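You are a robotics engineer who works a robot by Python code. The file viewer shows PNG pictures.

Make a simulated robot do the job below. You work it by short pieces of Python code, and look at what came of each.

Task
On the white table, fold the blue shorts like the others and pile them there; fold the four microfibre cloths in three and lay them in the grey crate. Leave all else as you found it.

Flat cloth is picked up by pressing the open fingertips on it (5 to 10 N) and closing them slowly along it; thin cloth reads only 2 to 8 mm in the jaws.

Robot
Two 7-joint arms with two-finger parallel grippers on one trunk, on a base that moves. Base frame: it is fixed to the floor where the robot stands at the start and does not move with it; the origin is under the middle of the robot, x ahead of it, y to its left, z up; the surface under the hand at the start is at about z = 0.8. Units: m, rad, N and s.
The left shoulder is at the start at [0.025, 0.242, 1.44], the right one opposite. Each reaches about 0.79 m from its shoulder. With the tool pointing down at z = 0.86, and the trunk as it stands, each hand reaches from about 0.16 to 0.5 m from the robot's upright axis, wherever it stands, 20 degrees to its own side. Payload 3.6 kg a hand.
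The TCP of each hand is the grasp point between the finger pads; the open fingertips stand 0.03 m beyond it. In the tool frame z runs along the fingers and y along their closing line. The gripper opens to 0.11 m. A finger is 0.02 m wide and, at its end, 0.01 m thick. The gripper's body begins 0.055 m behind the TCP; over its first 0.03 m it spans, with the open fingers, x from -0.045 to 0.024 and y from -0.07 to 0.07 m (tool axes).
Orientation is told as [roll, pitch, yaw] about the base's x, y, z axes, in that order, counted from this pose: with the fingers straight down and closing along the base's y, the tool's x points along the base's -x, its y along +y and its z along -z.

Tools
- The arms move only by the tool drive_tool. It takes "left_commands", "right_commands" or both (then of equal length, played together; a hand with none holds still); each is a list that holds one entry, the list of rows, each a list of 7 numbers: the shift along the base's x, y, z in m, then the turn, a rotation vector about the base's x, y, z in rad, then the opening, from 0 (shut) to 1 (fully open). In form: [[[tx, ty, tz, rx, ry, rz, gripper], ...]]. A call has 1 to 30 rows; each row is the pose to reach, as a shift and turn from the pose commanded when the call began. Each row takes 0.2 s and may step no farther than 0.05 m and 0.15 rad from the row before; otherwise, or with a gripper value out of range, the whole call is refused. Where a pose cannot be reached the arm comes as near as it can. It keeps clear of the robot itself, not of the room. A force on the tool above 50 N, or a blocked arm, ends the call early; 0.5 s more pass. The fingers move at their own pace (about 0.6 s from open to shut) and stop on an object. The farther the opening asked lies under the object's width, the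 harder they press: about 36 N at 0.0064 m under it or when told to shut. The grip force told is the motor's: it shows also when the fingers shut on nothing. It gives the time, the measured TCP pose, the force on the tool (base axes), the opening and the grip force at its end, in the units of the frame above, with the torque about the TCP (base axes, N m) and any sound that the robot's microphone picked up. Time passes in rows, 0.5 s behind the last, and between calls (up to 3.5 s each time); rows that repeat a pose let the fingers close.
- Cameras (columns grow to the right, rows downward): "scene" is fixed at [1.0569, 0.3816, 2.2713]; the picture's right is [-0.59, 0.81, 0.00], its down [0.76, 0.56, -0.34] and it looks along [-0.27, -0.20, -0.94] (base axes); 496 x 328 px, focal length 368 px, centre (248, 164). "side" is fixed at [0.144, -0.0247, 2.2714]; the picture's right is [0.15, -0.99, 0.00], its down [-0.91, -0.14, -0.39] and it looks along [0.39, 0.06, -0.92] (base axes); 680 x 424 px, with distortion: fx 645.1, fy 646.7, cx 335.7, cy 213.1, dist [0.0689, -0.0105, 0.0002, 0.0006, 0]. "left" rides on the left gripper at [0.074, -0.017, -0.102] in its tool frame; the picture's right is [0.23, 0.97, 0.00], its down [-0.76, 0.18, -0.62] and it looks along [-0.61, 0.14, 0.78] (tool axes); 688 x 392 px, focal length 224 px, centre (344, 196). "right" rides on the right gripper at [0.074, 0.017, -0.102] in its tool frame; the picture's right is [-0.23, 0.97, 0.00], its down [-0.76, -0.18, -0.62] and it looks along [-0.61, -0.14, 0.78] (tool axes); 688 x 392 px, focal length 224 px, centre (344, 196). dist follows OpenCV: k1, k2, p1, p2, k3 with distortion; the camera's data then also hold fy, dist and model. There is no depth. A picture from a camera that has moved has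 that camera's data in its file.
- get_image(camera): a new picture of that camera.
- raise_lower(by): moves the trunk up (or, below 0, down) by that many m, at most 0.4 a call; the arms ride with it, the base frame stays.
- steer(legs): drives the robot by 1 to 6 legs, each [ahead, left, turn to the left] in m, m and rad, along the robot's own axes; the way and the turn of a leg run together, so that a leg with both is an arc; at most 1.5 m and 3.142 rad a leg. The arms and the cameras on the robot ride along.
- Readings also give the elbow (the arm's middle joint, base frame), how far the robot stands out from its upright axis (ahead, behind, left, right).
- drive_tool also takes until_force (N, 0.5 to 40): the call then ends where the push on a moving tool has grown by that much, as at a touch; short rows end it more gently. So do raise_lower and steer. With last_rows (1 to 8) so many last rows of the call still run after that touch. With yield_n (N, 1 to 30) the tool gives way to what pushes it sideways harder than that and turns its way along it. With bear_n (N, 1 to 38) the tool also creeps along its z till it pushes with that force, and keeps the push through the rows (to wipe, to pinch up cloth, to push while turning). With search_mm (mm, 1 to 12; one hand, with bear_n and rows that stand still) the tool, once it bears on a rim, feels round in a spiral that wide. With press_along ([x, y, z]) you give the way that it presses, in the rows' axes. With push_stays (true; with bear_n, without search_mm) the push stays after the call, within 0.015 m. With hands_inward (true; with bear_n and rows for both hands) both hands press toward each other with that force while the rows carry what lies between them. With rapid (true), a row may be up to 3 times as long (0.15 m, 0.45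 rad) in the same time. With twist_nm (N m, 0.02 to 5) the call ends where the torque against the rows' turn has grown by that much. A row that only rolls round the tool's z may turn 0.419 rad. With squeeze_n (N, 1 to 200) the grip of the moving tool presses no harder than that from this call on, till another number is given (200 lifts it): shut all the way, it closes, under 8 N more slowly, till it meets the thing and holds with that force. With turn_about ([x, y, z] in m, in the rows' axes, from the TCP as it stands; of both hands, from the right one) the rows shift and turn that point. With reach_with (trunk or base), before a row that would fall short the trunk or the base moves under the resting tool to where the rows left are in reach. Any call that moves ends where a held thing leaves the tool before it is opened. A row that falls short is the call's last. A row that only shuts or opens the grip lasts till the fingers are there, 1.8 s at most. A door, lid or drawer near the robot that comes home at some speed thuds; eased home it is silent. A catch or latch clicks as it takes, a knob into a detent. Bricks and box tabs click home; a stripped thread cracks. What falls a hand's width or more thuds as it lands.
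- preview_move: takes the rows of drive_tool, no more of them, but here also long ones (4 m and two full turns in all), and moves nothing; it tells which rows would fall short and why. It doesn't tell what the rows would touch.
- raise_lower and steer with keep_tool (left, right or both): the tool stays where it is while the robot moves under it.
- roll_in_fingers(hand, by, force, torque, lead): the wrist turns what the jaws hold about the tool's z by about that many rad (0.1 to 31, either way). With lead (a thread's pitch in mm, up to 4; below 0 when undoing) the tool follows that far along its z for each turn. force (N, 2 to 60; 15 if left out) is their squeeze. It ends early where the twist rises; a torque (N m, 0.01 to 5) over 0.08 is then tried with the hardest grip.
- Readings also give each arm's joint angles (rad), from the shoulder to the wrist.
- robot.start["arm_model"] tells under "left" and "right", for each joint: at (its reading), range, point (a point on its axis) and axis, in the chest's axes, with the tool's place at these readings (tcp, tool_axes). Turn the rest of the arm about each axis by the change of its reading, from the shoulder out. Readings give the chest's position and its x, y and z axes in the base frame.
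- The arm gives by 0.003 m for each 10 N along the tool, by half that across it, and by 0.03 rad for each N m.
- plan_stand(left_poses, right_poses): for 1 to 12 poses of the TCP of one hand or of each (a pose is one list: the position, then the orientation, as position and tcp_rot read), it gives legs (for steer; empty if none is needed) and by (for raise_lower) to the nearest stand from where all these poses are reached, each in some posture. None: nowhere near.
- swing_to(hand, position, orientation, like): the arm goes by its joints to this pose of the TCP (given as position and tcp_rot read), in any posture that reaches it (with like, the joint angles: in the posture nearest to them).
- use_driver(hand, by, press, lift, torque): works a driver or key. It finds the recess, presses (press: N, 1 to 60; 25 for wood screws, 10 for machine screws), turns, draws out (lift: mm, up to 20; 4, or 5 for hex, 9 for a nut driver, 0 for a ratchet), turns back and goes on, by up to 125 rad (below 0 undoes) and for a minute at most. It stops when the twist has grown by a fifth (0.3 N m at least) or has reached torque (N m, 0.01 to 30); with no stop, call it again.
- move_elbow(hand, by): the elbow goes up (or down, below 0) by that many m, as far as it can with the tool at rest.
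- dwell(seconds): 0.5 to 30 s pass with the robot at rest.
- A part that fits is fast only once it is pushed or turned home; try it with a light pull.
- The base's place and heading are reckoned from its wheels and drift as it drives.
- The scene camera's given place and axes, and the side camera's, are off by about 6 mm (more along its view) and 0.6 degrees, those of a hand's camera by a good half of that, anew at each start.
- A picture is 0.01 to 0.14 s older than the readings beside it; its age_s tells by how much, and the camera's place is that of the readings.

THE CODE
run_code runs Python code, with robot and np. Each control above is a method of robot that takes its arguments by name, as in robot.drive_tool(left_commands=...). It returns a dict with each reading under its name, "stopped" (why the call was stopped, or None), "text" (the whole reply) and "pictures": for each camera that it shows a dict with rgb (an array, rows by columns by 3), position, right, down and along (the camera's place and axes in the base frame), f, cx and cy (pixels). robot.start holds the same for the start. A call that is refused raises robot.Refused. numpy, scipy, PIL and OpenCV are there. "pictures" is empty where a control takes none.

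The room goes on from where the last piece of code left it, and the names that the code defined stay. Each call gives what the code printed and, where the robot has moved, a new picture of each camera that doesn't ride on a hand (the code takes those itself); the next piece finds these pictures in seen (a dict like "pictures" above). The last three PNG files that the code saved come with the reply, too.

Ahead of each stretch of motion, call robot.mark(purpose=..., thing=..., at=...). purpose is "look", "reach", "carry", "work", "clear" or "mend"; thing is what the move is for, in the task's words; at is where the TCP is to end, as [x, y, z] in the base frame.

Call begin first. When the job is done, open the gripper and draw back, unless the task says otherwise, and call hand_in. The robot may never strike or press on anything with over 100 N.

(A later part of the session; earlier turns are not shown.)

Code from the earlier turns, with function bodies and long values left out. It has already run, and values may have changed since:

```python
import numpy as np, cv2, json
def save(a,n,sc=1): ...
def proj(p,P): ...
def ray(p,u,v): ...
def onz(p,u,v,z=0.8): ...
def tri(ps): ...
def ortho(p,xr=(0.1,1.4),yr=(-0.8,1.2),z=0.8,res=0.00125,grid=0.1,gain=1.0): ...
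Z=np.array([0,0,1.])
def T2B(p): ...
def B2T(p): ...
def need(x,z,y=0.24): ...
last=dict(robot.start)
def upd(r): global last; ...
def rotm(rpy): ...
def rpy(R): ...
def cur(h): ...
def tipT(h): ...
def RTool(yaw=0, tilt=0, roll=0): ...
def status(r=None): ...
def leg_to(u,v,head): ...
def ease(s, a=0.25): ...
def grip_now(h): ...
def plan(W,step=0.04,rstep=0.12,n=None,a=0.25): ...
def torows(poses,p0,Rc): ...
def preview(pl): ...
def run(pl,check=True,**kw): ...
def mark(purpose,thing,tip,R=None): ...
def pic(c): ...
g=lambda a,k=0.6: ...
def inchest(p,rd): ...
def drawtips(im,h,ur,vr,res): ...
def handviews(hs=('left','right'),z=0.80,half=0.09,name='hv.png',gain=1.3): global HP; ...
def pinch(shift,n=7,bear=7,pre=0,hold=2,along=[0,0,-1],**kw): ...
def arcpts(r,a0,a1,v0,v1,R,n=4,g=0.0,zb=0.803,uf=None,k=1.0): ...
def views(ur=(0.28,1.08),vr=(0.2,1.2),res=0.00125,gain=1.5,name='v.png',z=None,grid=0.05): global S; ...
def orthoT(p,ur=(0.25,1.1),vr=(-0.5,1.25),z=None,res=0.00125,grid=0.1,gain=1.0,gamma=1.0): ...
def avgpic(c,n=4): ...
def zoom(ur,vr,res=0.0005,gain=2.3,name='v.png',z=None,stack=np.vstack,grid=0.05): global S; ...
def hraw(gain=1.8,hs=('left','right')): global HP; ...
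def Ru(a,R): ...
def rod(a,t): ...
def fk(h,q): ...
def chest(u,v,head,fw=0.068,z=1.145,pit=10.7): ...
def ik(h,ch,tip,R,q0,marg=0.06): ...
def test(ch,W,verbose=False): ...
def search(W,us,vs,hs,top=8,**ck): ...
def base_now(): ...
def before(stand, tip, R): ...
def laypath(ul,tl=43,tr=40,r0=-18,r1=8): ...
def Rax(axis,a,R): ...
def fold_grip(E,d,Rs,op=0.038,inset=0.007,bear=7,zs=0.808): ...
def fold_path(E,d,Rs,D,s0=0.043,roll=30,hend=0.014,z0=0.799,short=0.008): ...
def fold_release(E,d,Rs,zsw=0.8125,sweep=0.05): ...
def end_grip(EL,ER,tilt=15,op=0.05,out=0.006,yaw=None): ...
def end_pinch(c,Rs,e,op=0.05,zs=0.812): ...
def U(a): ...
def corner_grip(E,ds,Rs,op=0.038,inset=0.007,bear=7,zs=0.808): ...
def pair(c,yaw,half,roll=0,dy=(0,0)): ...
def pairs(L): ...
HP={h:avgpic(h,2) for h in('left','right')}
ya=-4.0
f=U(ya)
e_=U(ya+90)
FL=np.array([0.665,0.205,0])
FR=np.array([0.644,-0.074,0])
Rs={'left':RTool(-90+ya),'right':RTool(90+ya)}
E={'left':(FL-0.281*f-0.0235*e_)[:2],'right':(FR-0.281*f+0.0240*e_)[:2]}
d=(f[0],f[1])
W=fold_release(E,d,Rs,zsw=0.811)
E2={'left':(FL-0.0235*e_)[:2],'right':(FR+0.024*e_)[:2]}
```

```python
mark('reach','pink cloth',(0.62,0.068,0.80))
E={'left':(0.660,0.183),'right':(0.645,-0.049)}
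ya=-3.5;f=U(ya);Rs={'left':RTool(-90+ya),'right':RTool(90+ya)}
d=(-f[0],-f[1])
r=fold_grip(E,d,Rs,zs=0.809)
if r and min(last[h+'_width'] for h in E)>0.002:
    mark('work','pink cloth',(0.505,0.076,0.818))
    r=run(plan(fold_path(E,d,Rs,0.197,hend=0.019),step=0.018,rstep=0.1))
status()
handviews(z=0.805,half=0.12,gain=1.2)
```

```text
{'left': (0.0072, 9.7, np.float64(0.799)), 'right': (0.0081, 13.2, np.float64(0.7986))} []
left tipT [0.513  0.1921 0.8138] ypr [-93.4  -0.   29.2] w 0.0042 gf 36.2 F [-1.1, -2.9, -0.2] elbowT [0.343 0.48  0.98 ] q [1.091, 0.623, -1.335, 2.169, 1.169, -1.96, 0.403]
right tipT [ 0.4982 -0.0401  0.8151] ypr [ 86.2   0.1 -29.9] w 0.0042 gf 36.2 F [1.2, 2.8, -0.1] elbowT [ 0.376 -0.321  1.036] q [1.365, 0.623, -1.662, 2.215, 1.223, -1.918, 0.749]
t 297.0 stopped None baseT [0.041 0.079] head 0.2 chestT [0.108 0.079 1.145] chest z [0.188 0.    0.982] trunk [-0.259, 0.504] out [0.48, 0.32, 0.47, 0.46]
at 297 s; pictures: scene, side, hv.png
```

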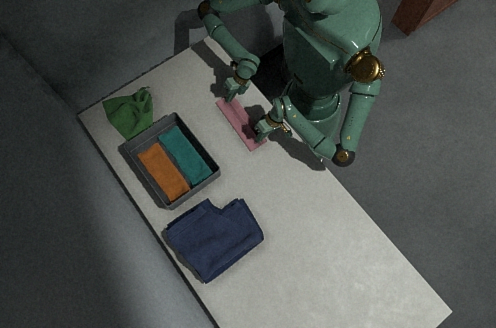

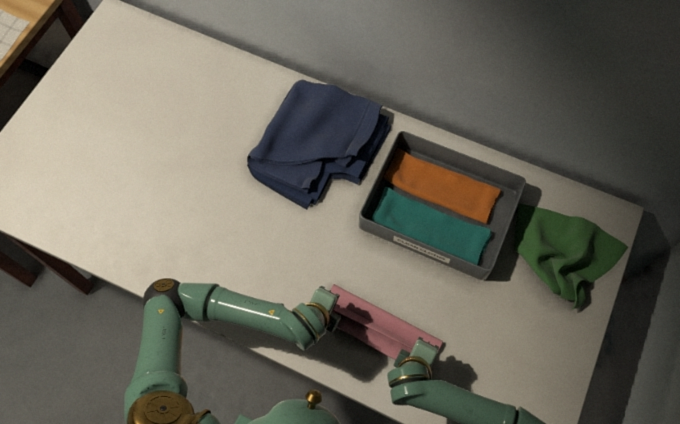

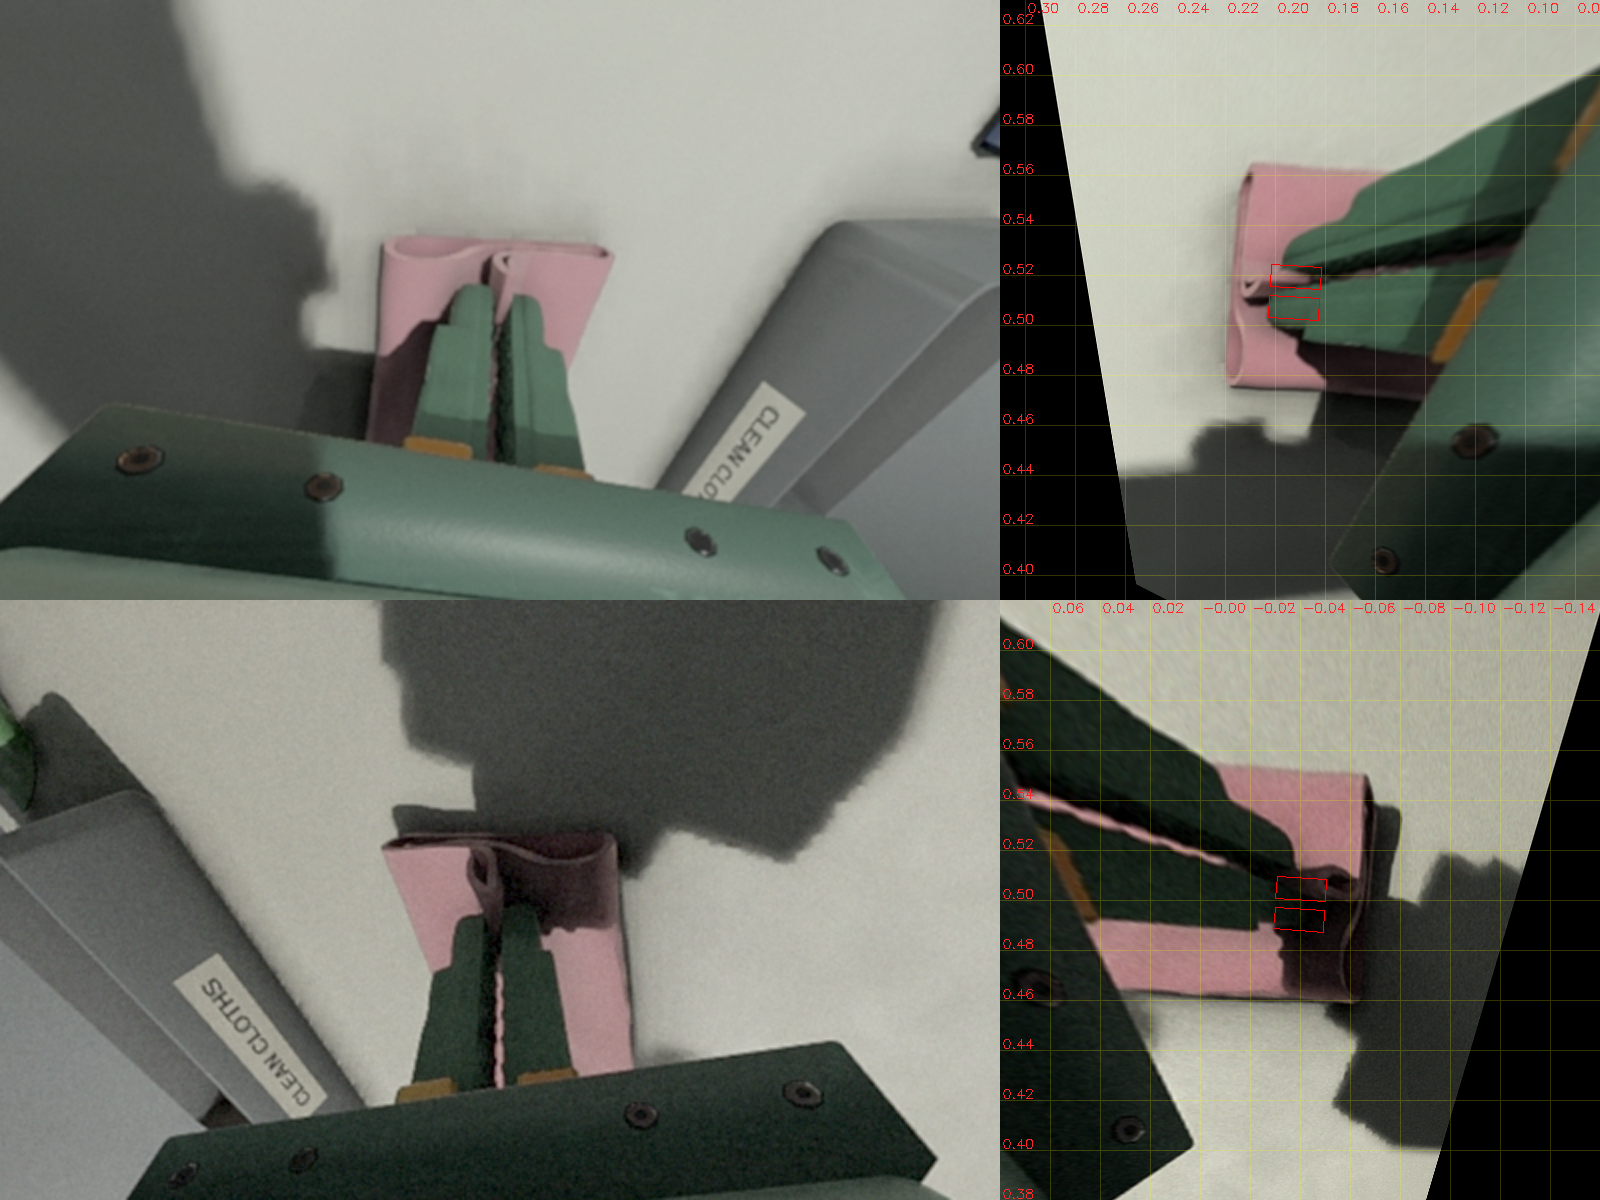

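```python
W=fold_release(E,d,Rs,zsw=0.815)
r=run(plan(W,step=0.013,rstep=0.1))
status()
handviews(z=0.805,half=0.12,gain=1.2)
zoom((0.35,0.65),(-0.13,0.29),res=0.0006,gain=1.3,z=0.805,stack=np.hstack)
```

```text
left tipT [0.4438 0.1965 0.8136] ypr [-93.6  -0.1   0.4] w 0.0492 gf 0.2 F [0.0, -0.2, 0.0] elbowT [0.366 0.475 1.01 ] q [1.229, 0.602, -1.347, 2.077, 1.855, -2.094, 0.475]
right tipT [ 0.4292 -0.0362  0.8138] ypr [86.5 -0.1 -0. ] w 0.0492 gf 0.0 F [0.4, 0.1, -0.2] elbowT [ 0.384 -0.32   1.058] q [1.447, 0.625, -1.606, 2.122, 1.822, -1.841, 0.585]
t 303.5 stopped None baseT [0.041 0.079] head 0.2 chestT [0.108 0.079 1.146] chest z [0.187 0.    0.982] trunk [-0.259, 0.504] out [0.46, 0.32, 0.46, 0.46]
at 304 s; pictures: scene, side, hv.png, v.png
```

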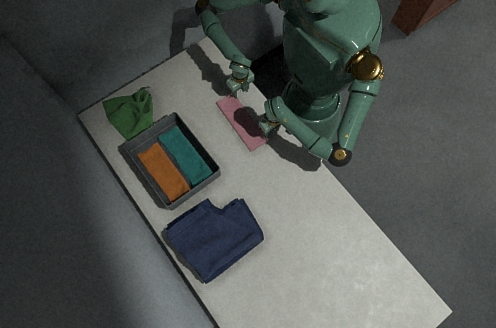

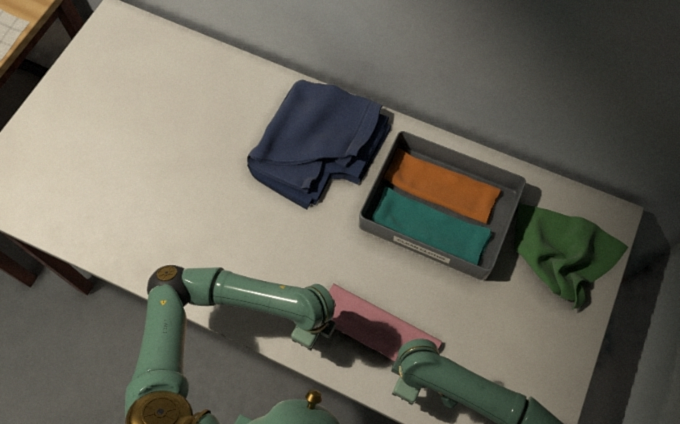

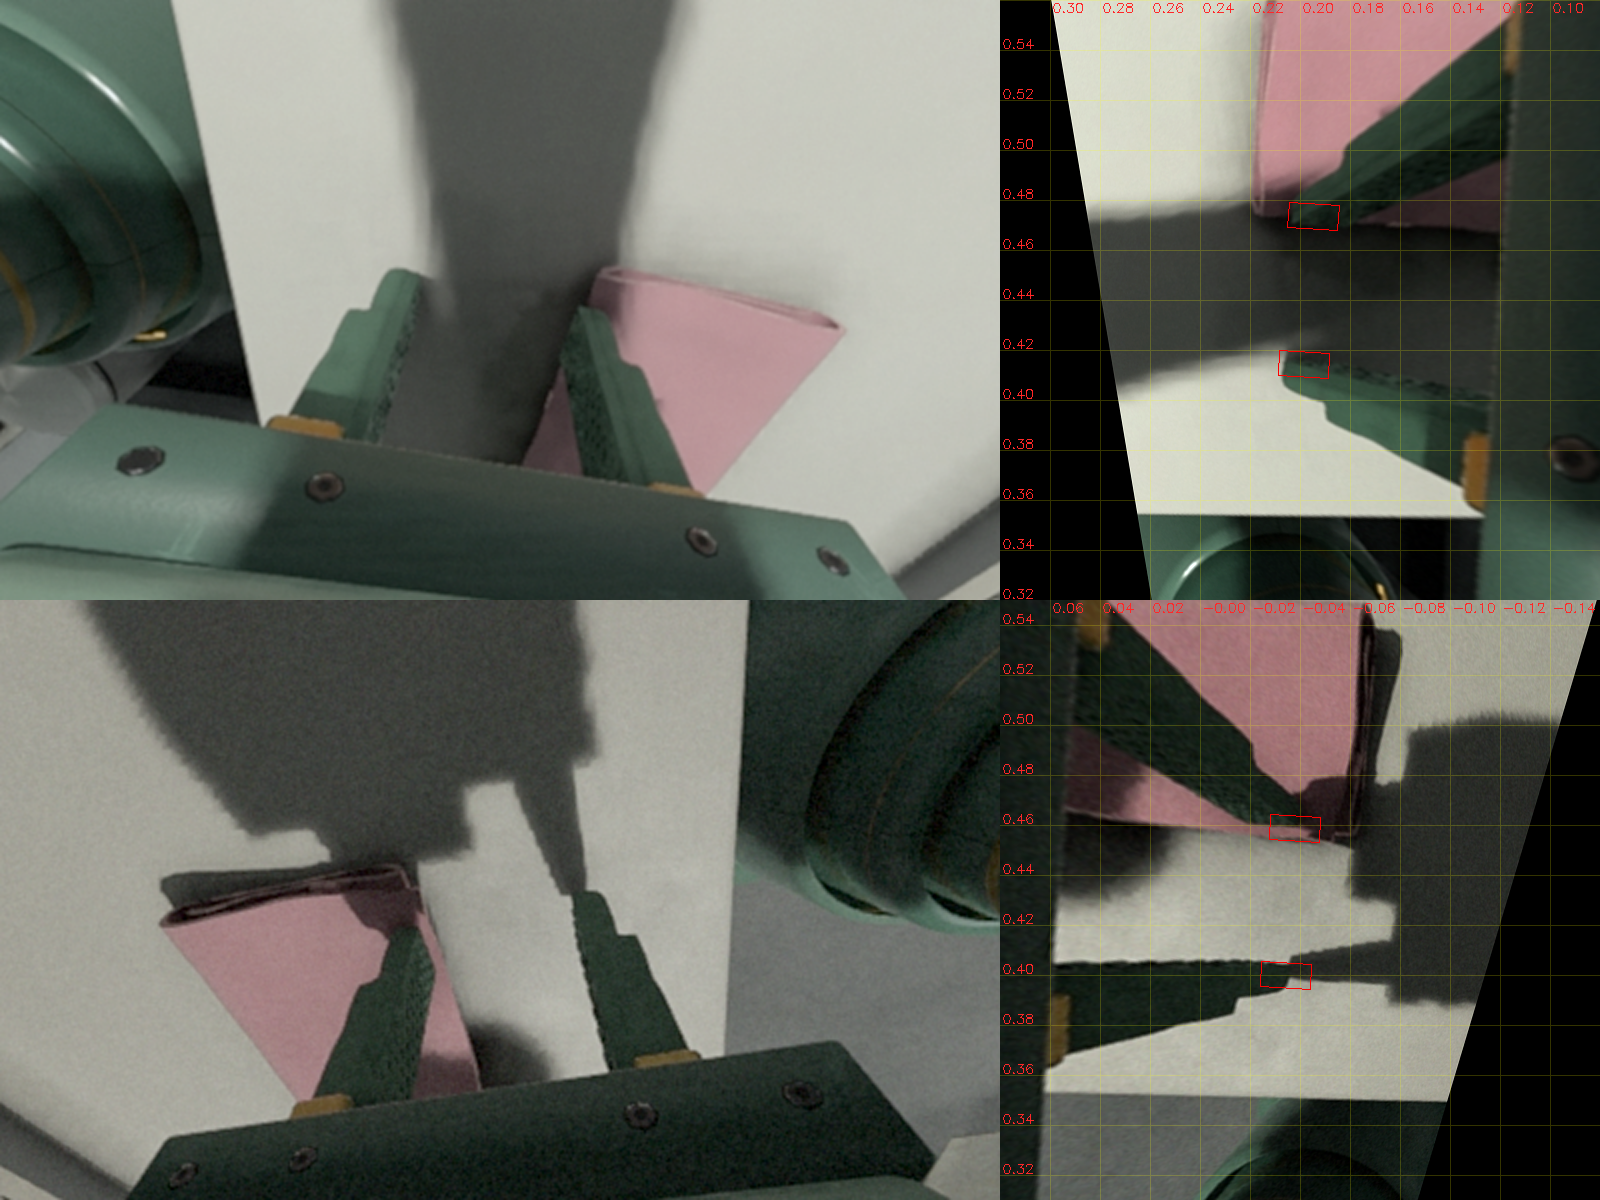

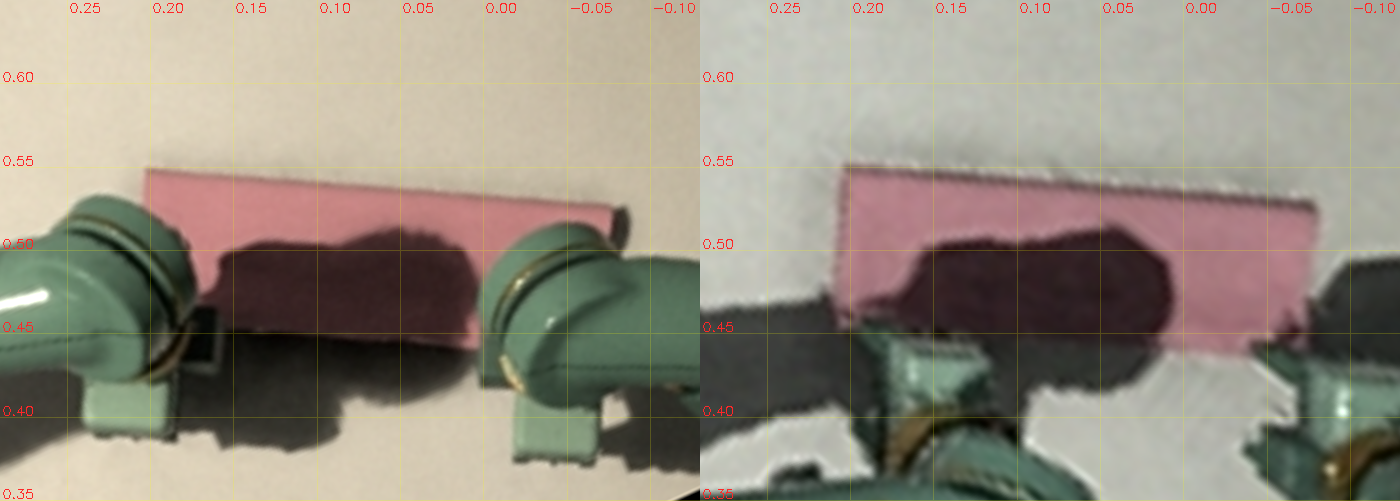

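```python
c,Rs2,e=end_grip((0.519,0.214),(0.501,-0.067))
mark('reach','pink cloth',(0.516,0.074,0.81),RTool(0,15,0))
W={h:[(tipT(h)+[0.004,0,0.028],RTool(-82*s+ya),0.45),(c[h]+Z*0.845,Rs2[h],0.455)] for h,s in(('left',1),('right',-1))}
r=run(plan(W,step=0.02,rstep=0.13))
status()
handviews(z=0.80,half=0.09,gain=1.2)
```

```text
left tipT [0.5243 0.1945 0.8452] ypr [-3.4 15.1 -5.1] w 0.0492 gf 0.0 F [-0.3, -0.3, -0.1] elbowT [0.367 0.488 1.029] q [1.292, 0.649, -1.311, 2.033, 1.593, -1.855, 1.817]
right tipT [ 0.5083 -0.049   0.8456] ypr [-3.7 14.9  5. ] w 0.0492 gf 0.1 F [-0.1, 0.0, 0.0] elbowT [ 0.376 -0.343  1.081] q [1.52, 0.709, -1.59, 2.108, 1.583, -1.684, 2.002]
t 307.2 stopped None baseT [0.041 0.079] head 0.2 chestT [0.108 0.079 1.146] chest z [0.187 0.    0.982] trunk [-0.259, 0.504] out [0.5, 0.32, 0.48, 0.48]
at 307 s; pictures: scene, side, hv.png
```

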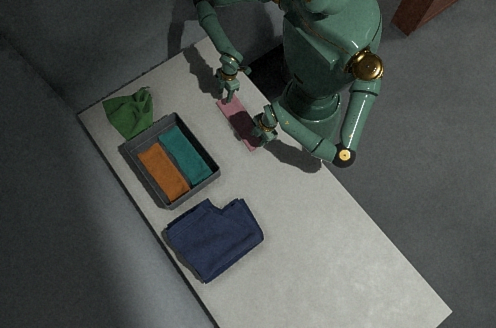

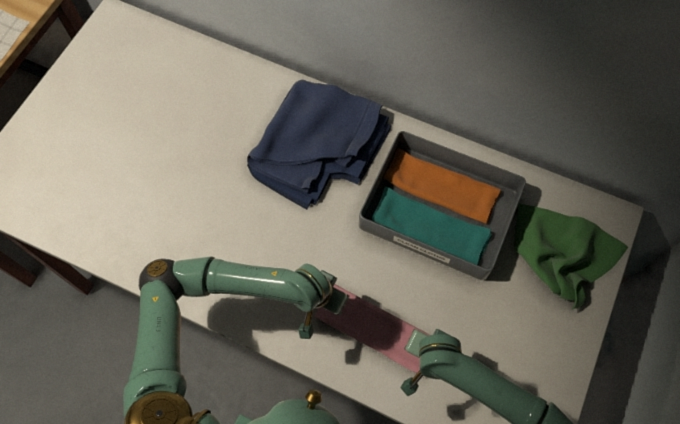

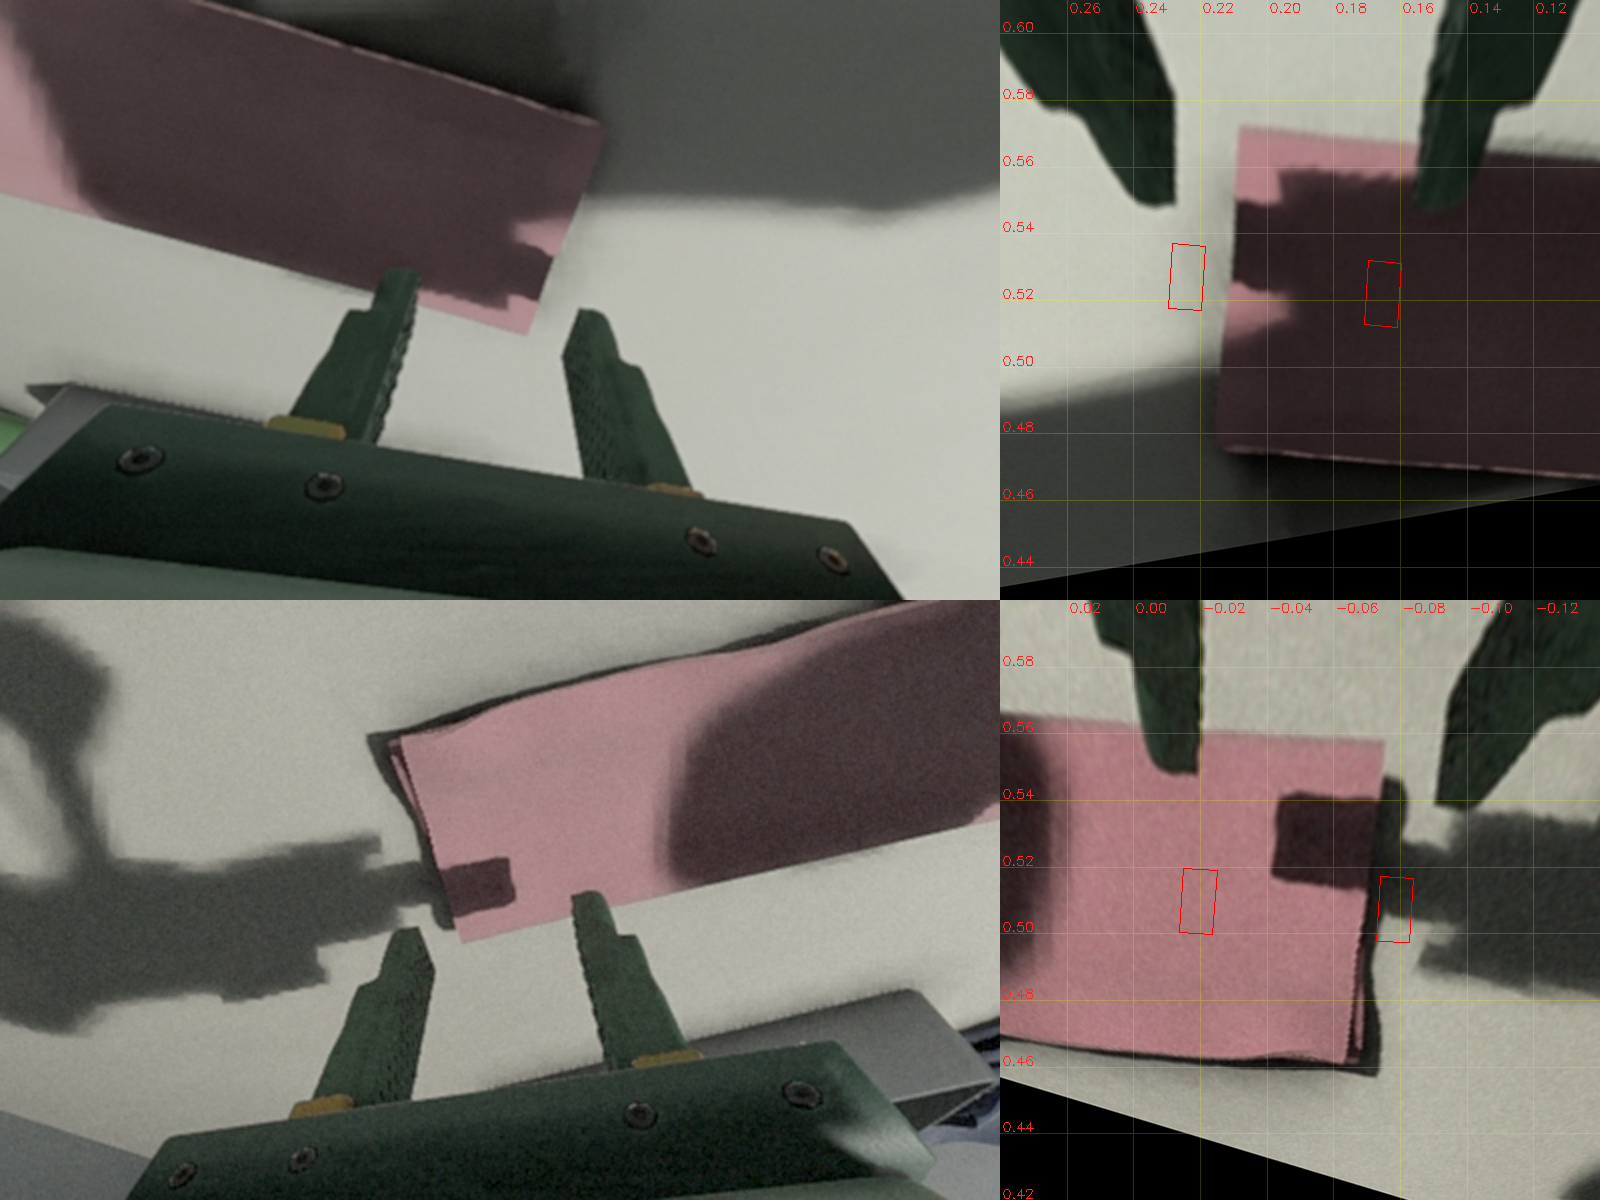

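```python
c,Rs2,e=end_grip((0.519,0.212),(0.503,-0.071))
r=end_pinch(c,Rs2,e)
status()
hraw(1.4)
```

```text
{'left': (0.0096, 35.5, np.float64(0.8037), [0.1, 1.3, 6.2]), 'right': (0.0078, 19.8, np.float64(0.805), [-0.6, -1.1, 6.0])} []
left tipT [0.5219 0.1739 0.8037] ypr [-3.4 14.8 -5.1] w 0.0096 gf 35.5 F [0.1, 1.3, 6.2] elbowT [0.367 0.468 1.004] q [1.211, 0.578, -1.344, 1.958, 1.463, -1.796, 1.794]
right tipT [ 0.5105 -0.0334  0.805 ] ypr [-3.2 15.   5. ] w 0.0078 gf 19.8 F [-0.6, -1.1, 6.0] elbowT [ 0.38  -0.327  1.054] q [1.428, 0.646, -1.611, 2.03, 1.459, -1.63, 1.977]
t 311.3 stopped None baseT [0.041 0.079] head 0.2 chestT [0.107 0.079 1.146] chest z [0.187 0.    0.982] trunk [-0.259, 0.504] out [0.5, 0.32, 0.46, 0.47]
at 311 s; pictures: scene, side, hands.png
```

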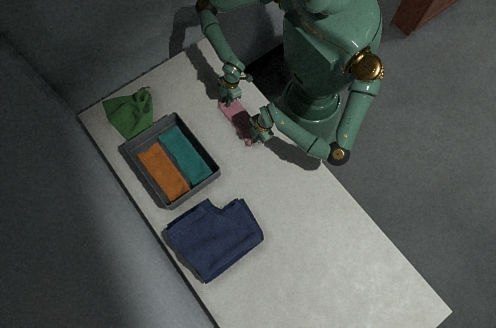

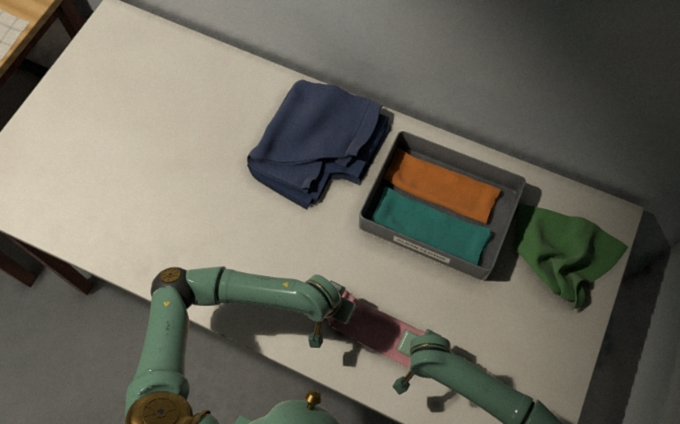

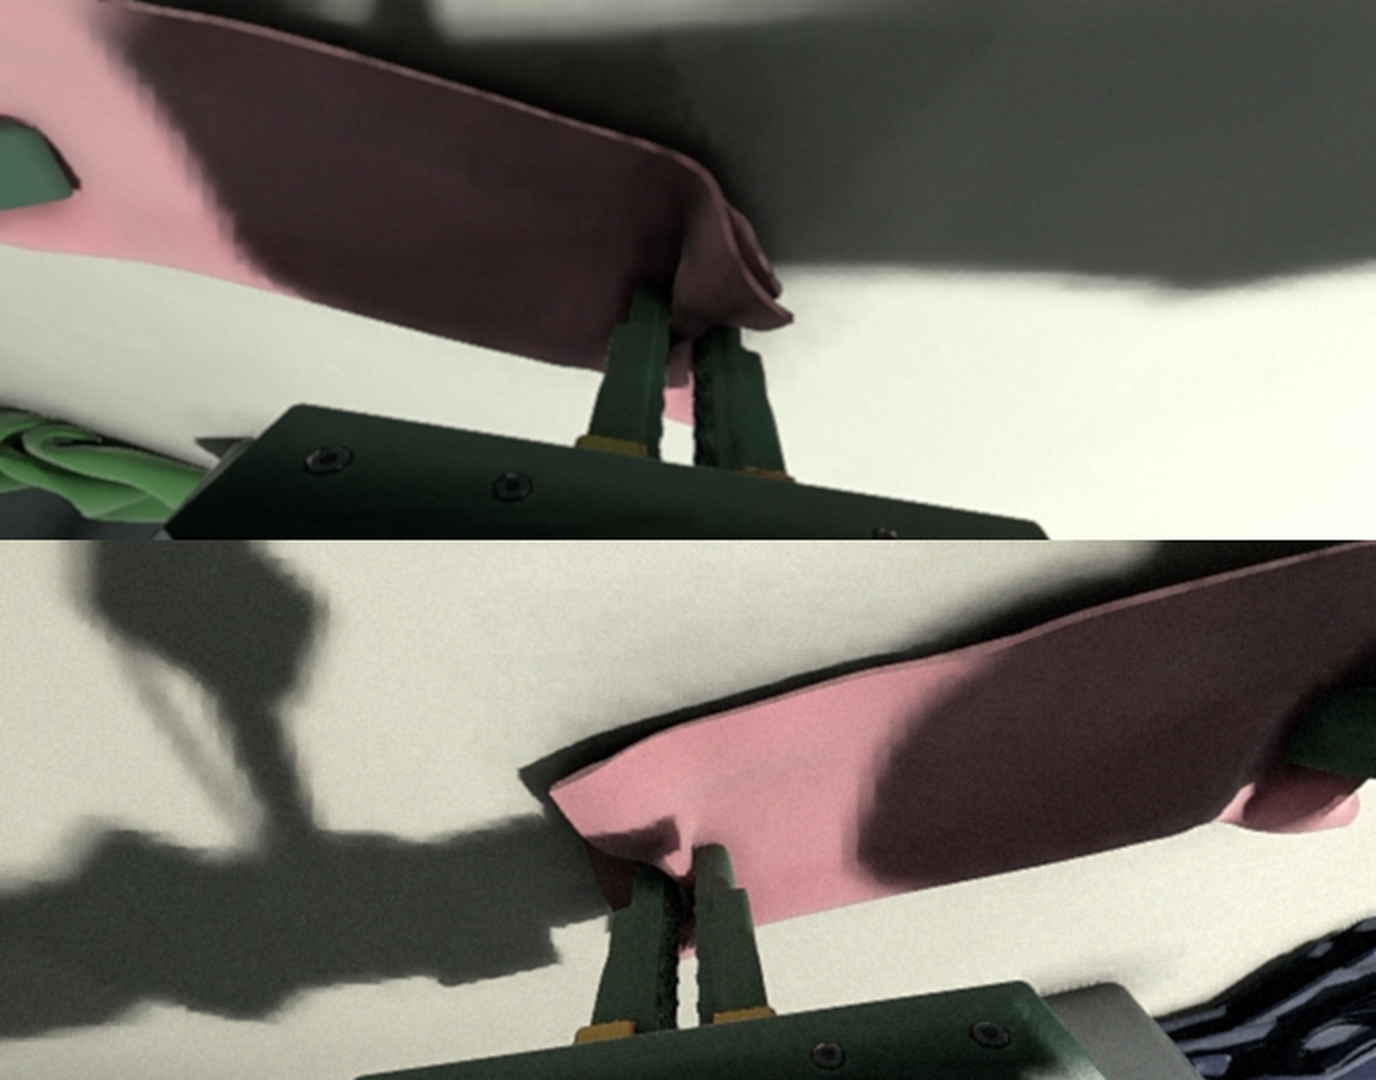

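```python
CV=0.054;stand=(0.18,0.052,0)
mark('carry','pink cloth',(0.912,CV,0.828),RTool(0,25,0))
W={}
for h,s in(('left',1),('right',-1)):
    p,R=before(stand,(0.87,CV+s*0.104,0.955),RTool(0,22,-s*1))
    W[h]=[(tipT(h)+[0.003,0,0.04],None,0),((0.60+s*0.003,0.076+s*0.104,0.935),RTool(-1.5,17,-s*3),0),(p,R,0)]
r=run(plan(W,step=0.022))
status()
hraw(1.4)
```

```text
left tipT [0.7313 0.1876 0.9516] ypr [ 0.1 21.8 -0.9] w 0.009 gf 34.6 F [-0.2, -0.7, 0.0] elbowT [0.433 0.375 1.099] q [1.585, 0.258, -1.182, 1.133, 1.587, -1.845, 1.363]
right tipT [ 0.7326 -0.0204  0.9517] ypr [ 0.5 21.7  0.7] w 0.0075 gf 19.4 F [0.1, 0.0, 0.0] elbowT [ 0.436 -0.217  1.129] q [1.703, 0.265, -1.408, 1.108, 1.7, -1.693, 1.342]
t 315.0 stopped None baseT [0.041 0.079] head 0.2 chestT [0.109 0.079 1.145] chest z [0.188 0.    0.982] trunk [-0.259, 0.504] out [0.7, 0.32, 0.38, 0.37]
at 315 s; pictures: scene, side, hands.png
```

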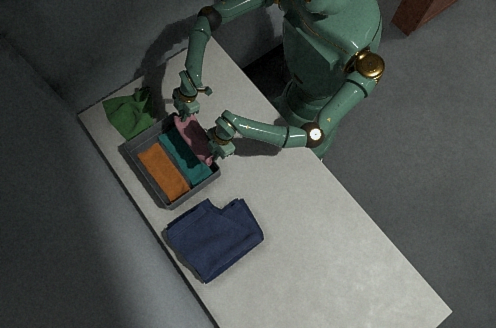

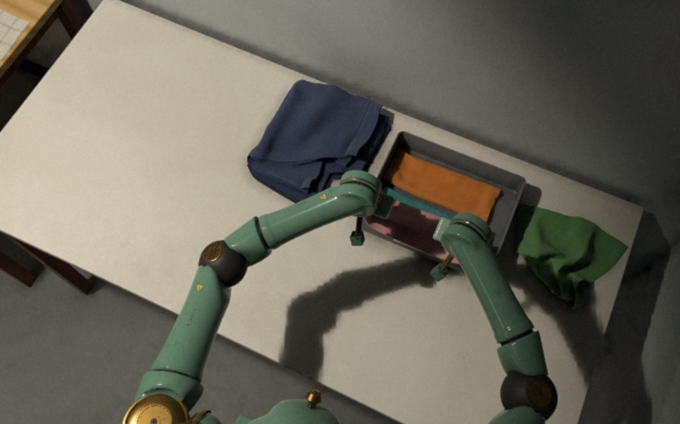

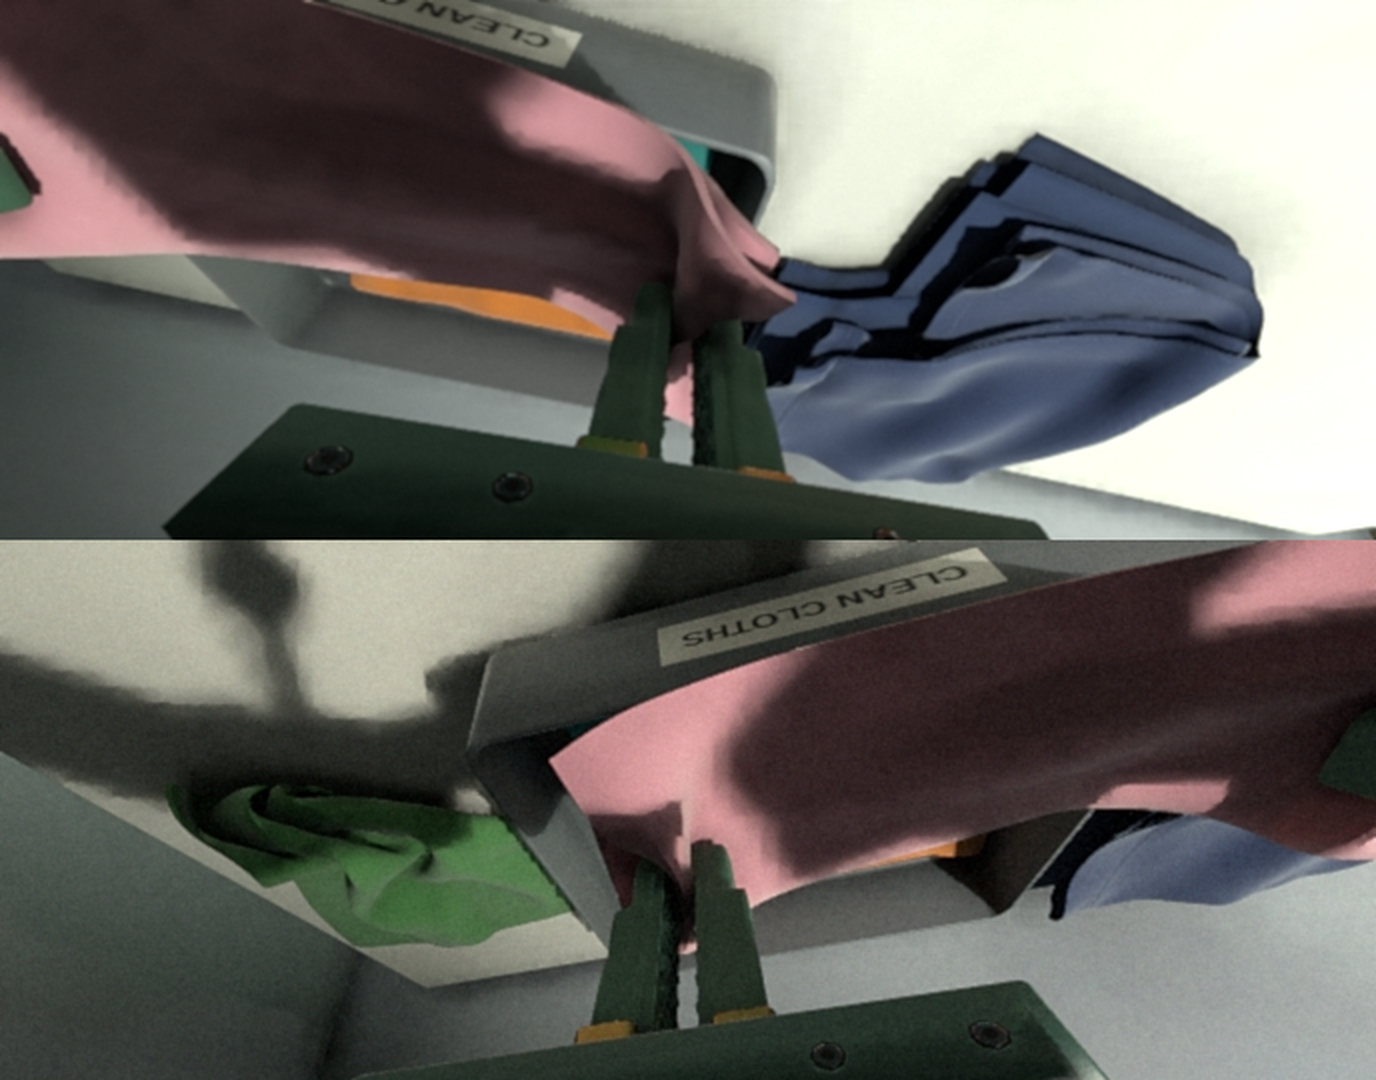

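```python
r=upd(robot.steer(legs=[leg_to(*stand)]))
status()
if not r['stopped']:
    W={h:[((0.897,CV+s*0.104,0.91),RTool(0,24,s*1),0),((0.909,CV+s*0.1045,0.858),RTool(0,25,s*2),0),((0.915,CV+s*0.1045,0.828),RTool(0,25,s*3),0)] for h,s in(('left',1),('right',-1))}
    r=run(plan(W,step=0.016))
    status()
hraw(1.6)
zoom((0.66,1.04),(-0.2,0.26),res=0.0006,gain=1.6,z=0.82,stack=np.hstack,name='crate.png')
```

```text
left tipT [0.8735 0.1591 0.9522] ypr [ 0.  21.9 -0.9] w 0.009 gf 33.9 F [0.0, -0.2, -0.2] elbowT [0.576 0.347 1.099] q [1.585, 0.258, -1.182, 1.133, 1.587, -1.843, 1.361]
right tipT [ 0.8735 -0.049   0.952 ] ypr [ 0.3 21.8  0.8] w 0.0075 gf 19.1 F [0.3, 0.4, 0.1] elbowT [ 0.577 -0.245  1.129] q [1.703, 0.269, -1.408, 1.114, 1.698, -1.691, 1.346]
t 318.2 stopped None baseT [0.182 0.054] head -0.2 chestT [0.25  0.052 1.145] chest z [ 0.188 -0.     0.982] trunk [-0.258, 0.505] out [0.7, 0.32, 0.38, 0.37]
left tipT [0.9148 0.1578 0.8275] ypr [-0.1 25.1  2.8] w 0.009 gf 34.0 F [0.0, 0.0, 0.5] elbowT [0.57  0.29  1.052] q [1.442, 0.079, -1.248, 0.73, 1.239, -1.421, 1.091]
right tipT [ 0.9152 -0.05    0.8278] ypr [ 0.1 25.1 -3. ] w 0.0075 gf 19.4 F [-0.4, -0.5, 0.9] elbowT [ 0.573 -0.183  1.069] q [1.517, 0.072, -1.454, 0.702, 1.388, -1.34, 1.108]
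t 320.8 stopped None baseT [0.182 0.054] head -0.2 chestT [0.251 0.052 1.145] chest z [ 0.188 -0.     0.982] trunk [-0.258, 0.505] out [0.74, 0.32, 0.32, 0.3]
at 321 s; pictures: scene, side, hands.png, crate.png
```

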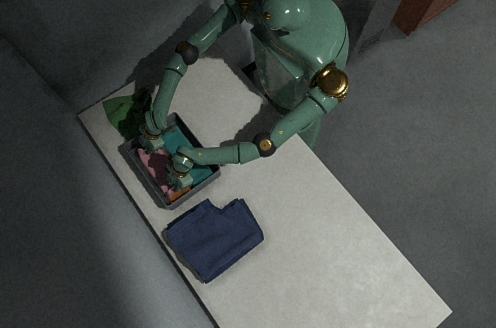

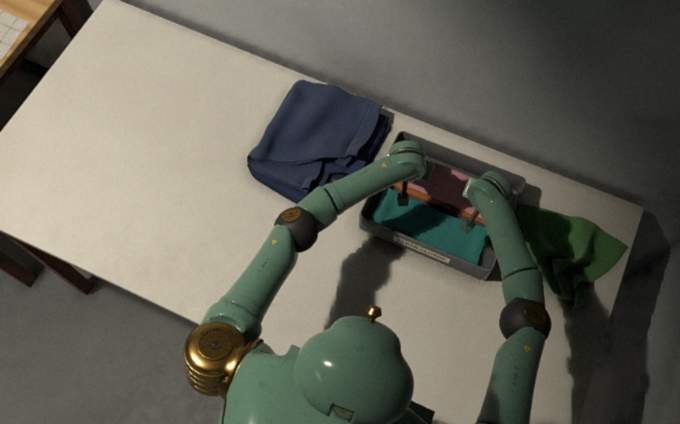

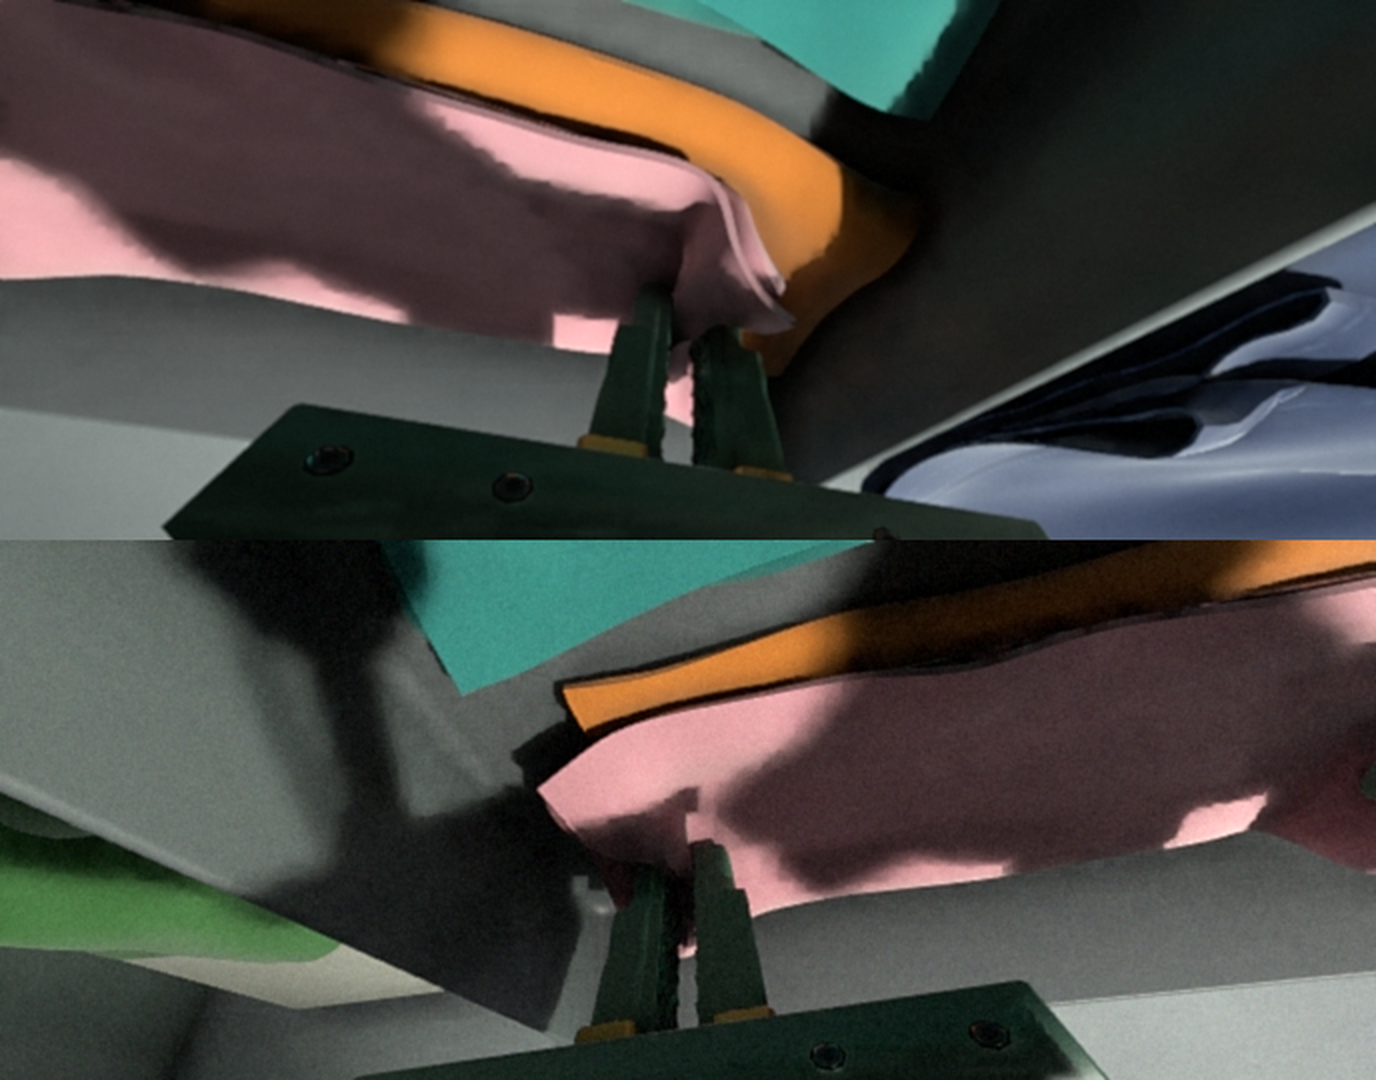

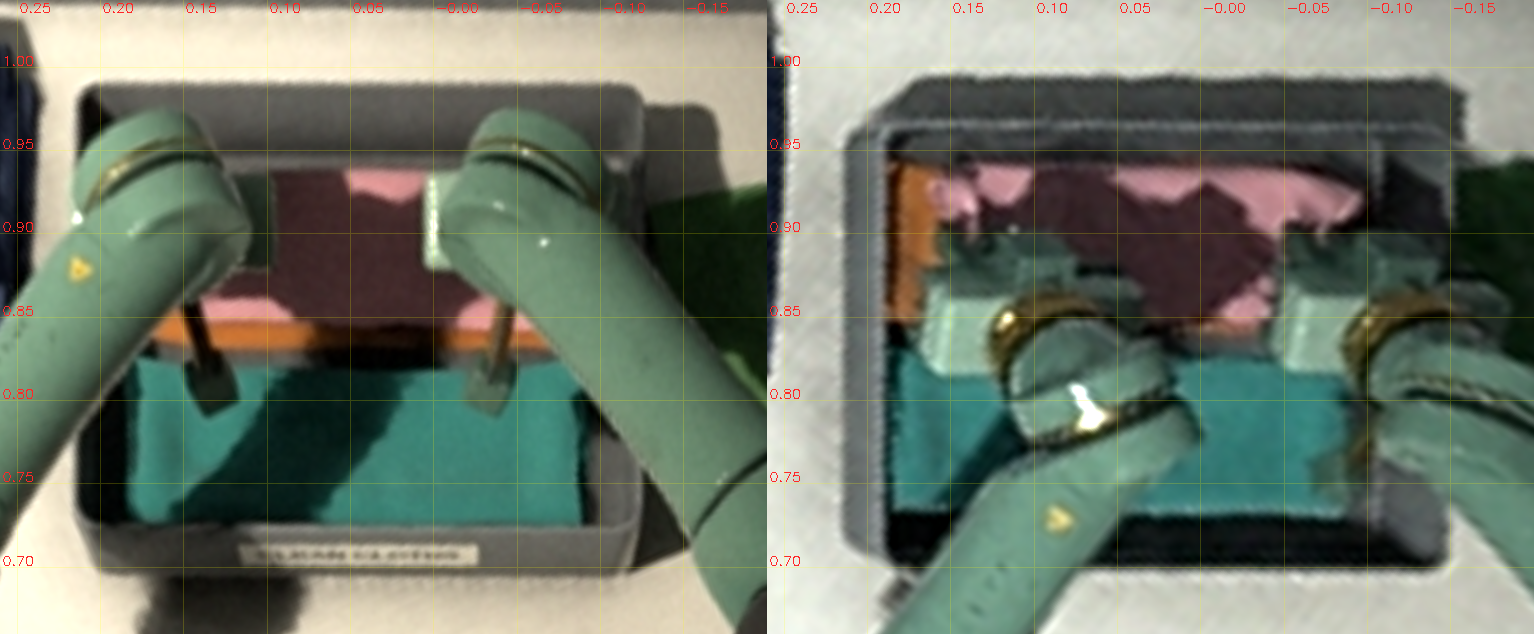

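```python
mark('clear','pink cloth',(0.912,CV,0.84),RTool(0,25,0))
W={h:[((0.914,CV+s*0.111,0.831),RTool(0,25,s*3),0.2),((0.913,CV+s*0.120,0.836),RTool(0,25,s*3),0.34)] for h,s in(('left',1),('right',-1))}
r=run(plan(W,n=5))
status()
hraw(1.7)
```

```text
left tipT [0.9135 0.1739 0.836 ] ypr [-0.1 24.8  3.3] w 0.0369 gf 0.2 F [0.0, -0.2, -0.1] elbowT [0.571 0.307 1.054] q [1.443, 0.129, -1.234, 0.794, 1.258, -1.47, 1.107]
right tipT [ 0.9134 -0.067   0.8358] ypr [-0.2 25.  -3. ] w 0.0375 gf 0.1 F [0.2, 0.0, 0.0] elbowT [ 0.574 -0.204  1.071] q [1.522, 0.136, -1.445, 0.785, 1.4, -1.377, 1.134]
t 322.3 stopped None baseT [0.182 0.054] head -0.2 chestT [0.251 0.052 1.145] chest z [ 0.188 -0.     0.982] trunk [-0.258, 0.505] out [0.74, 0.32, 0.33, 0.32]
at 322 s; pictures: scene, side, hands.png
```

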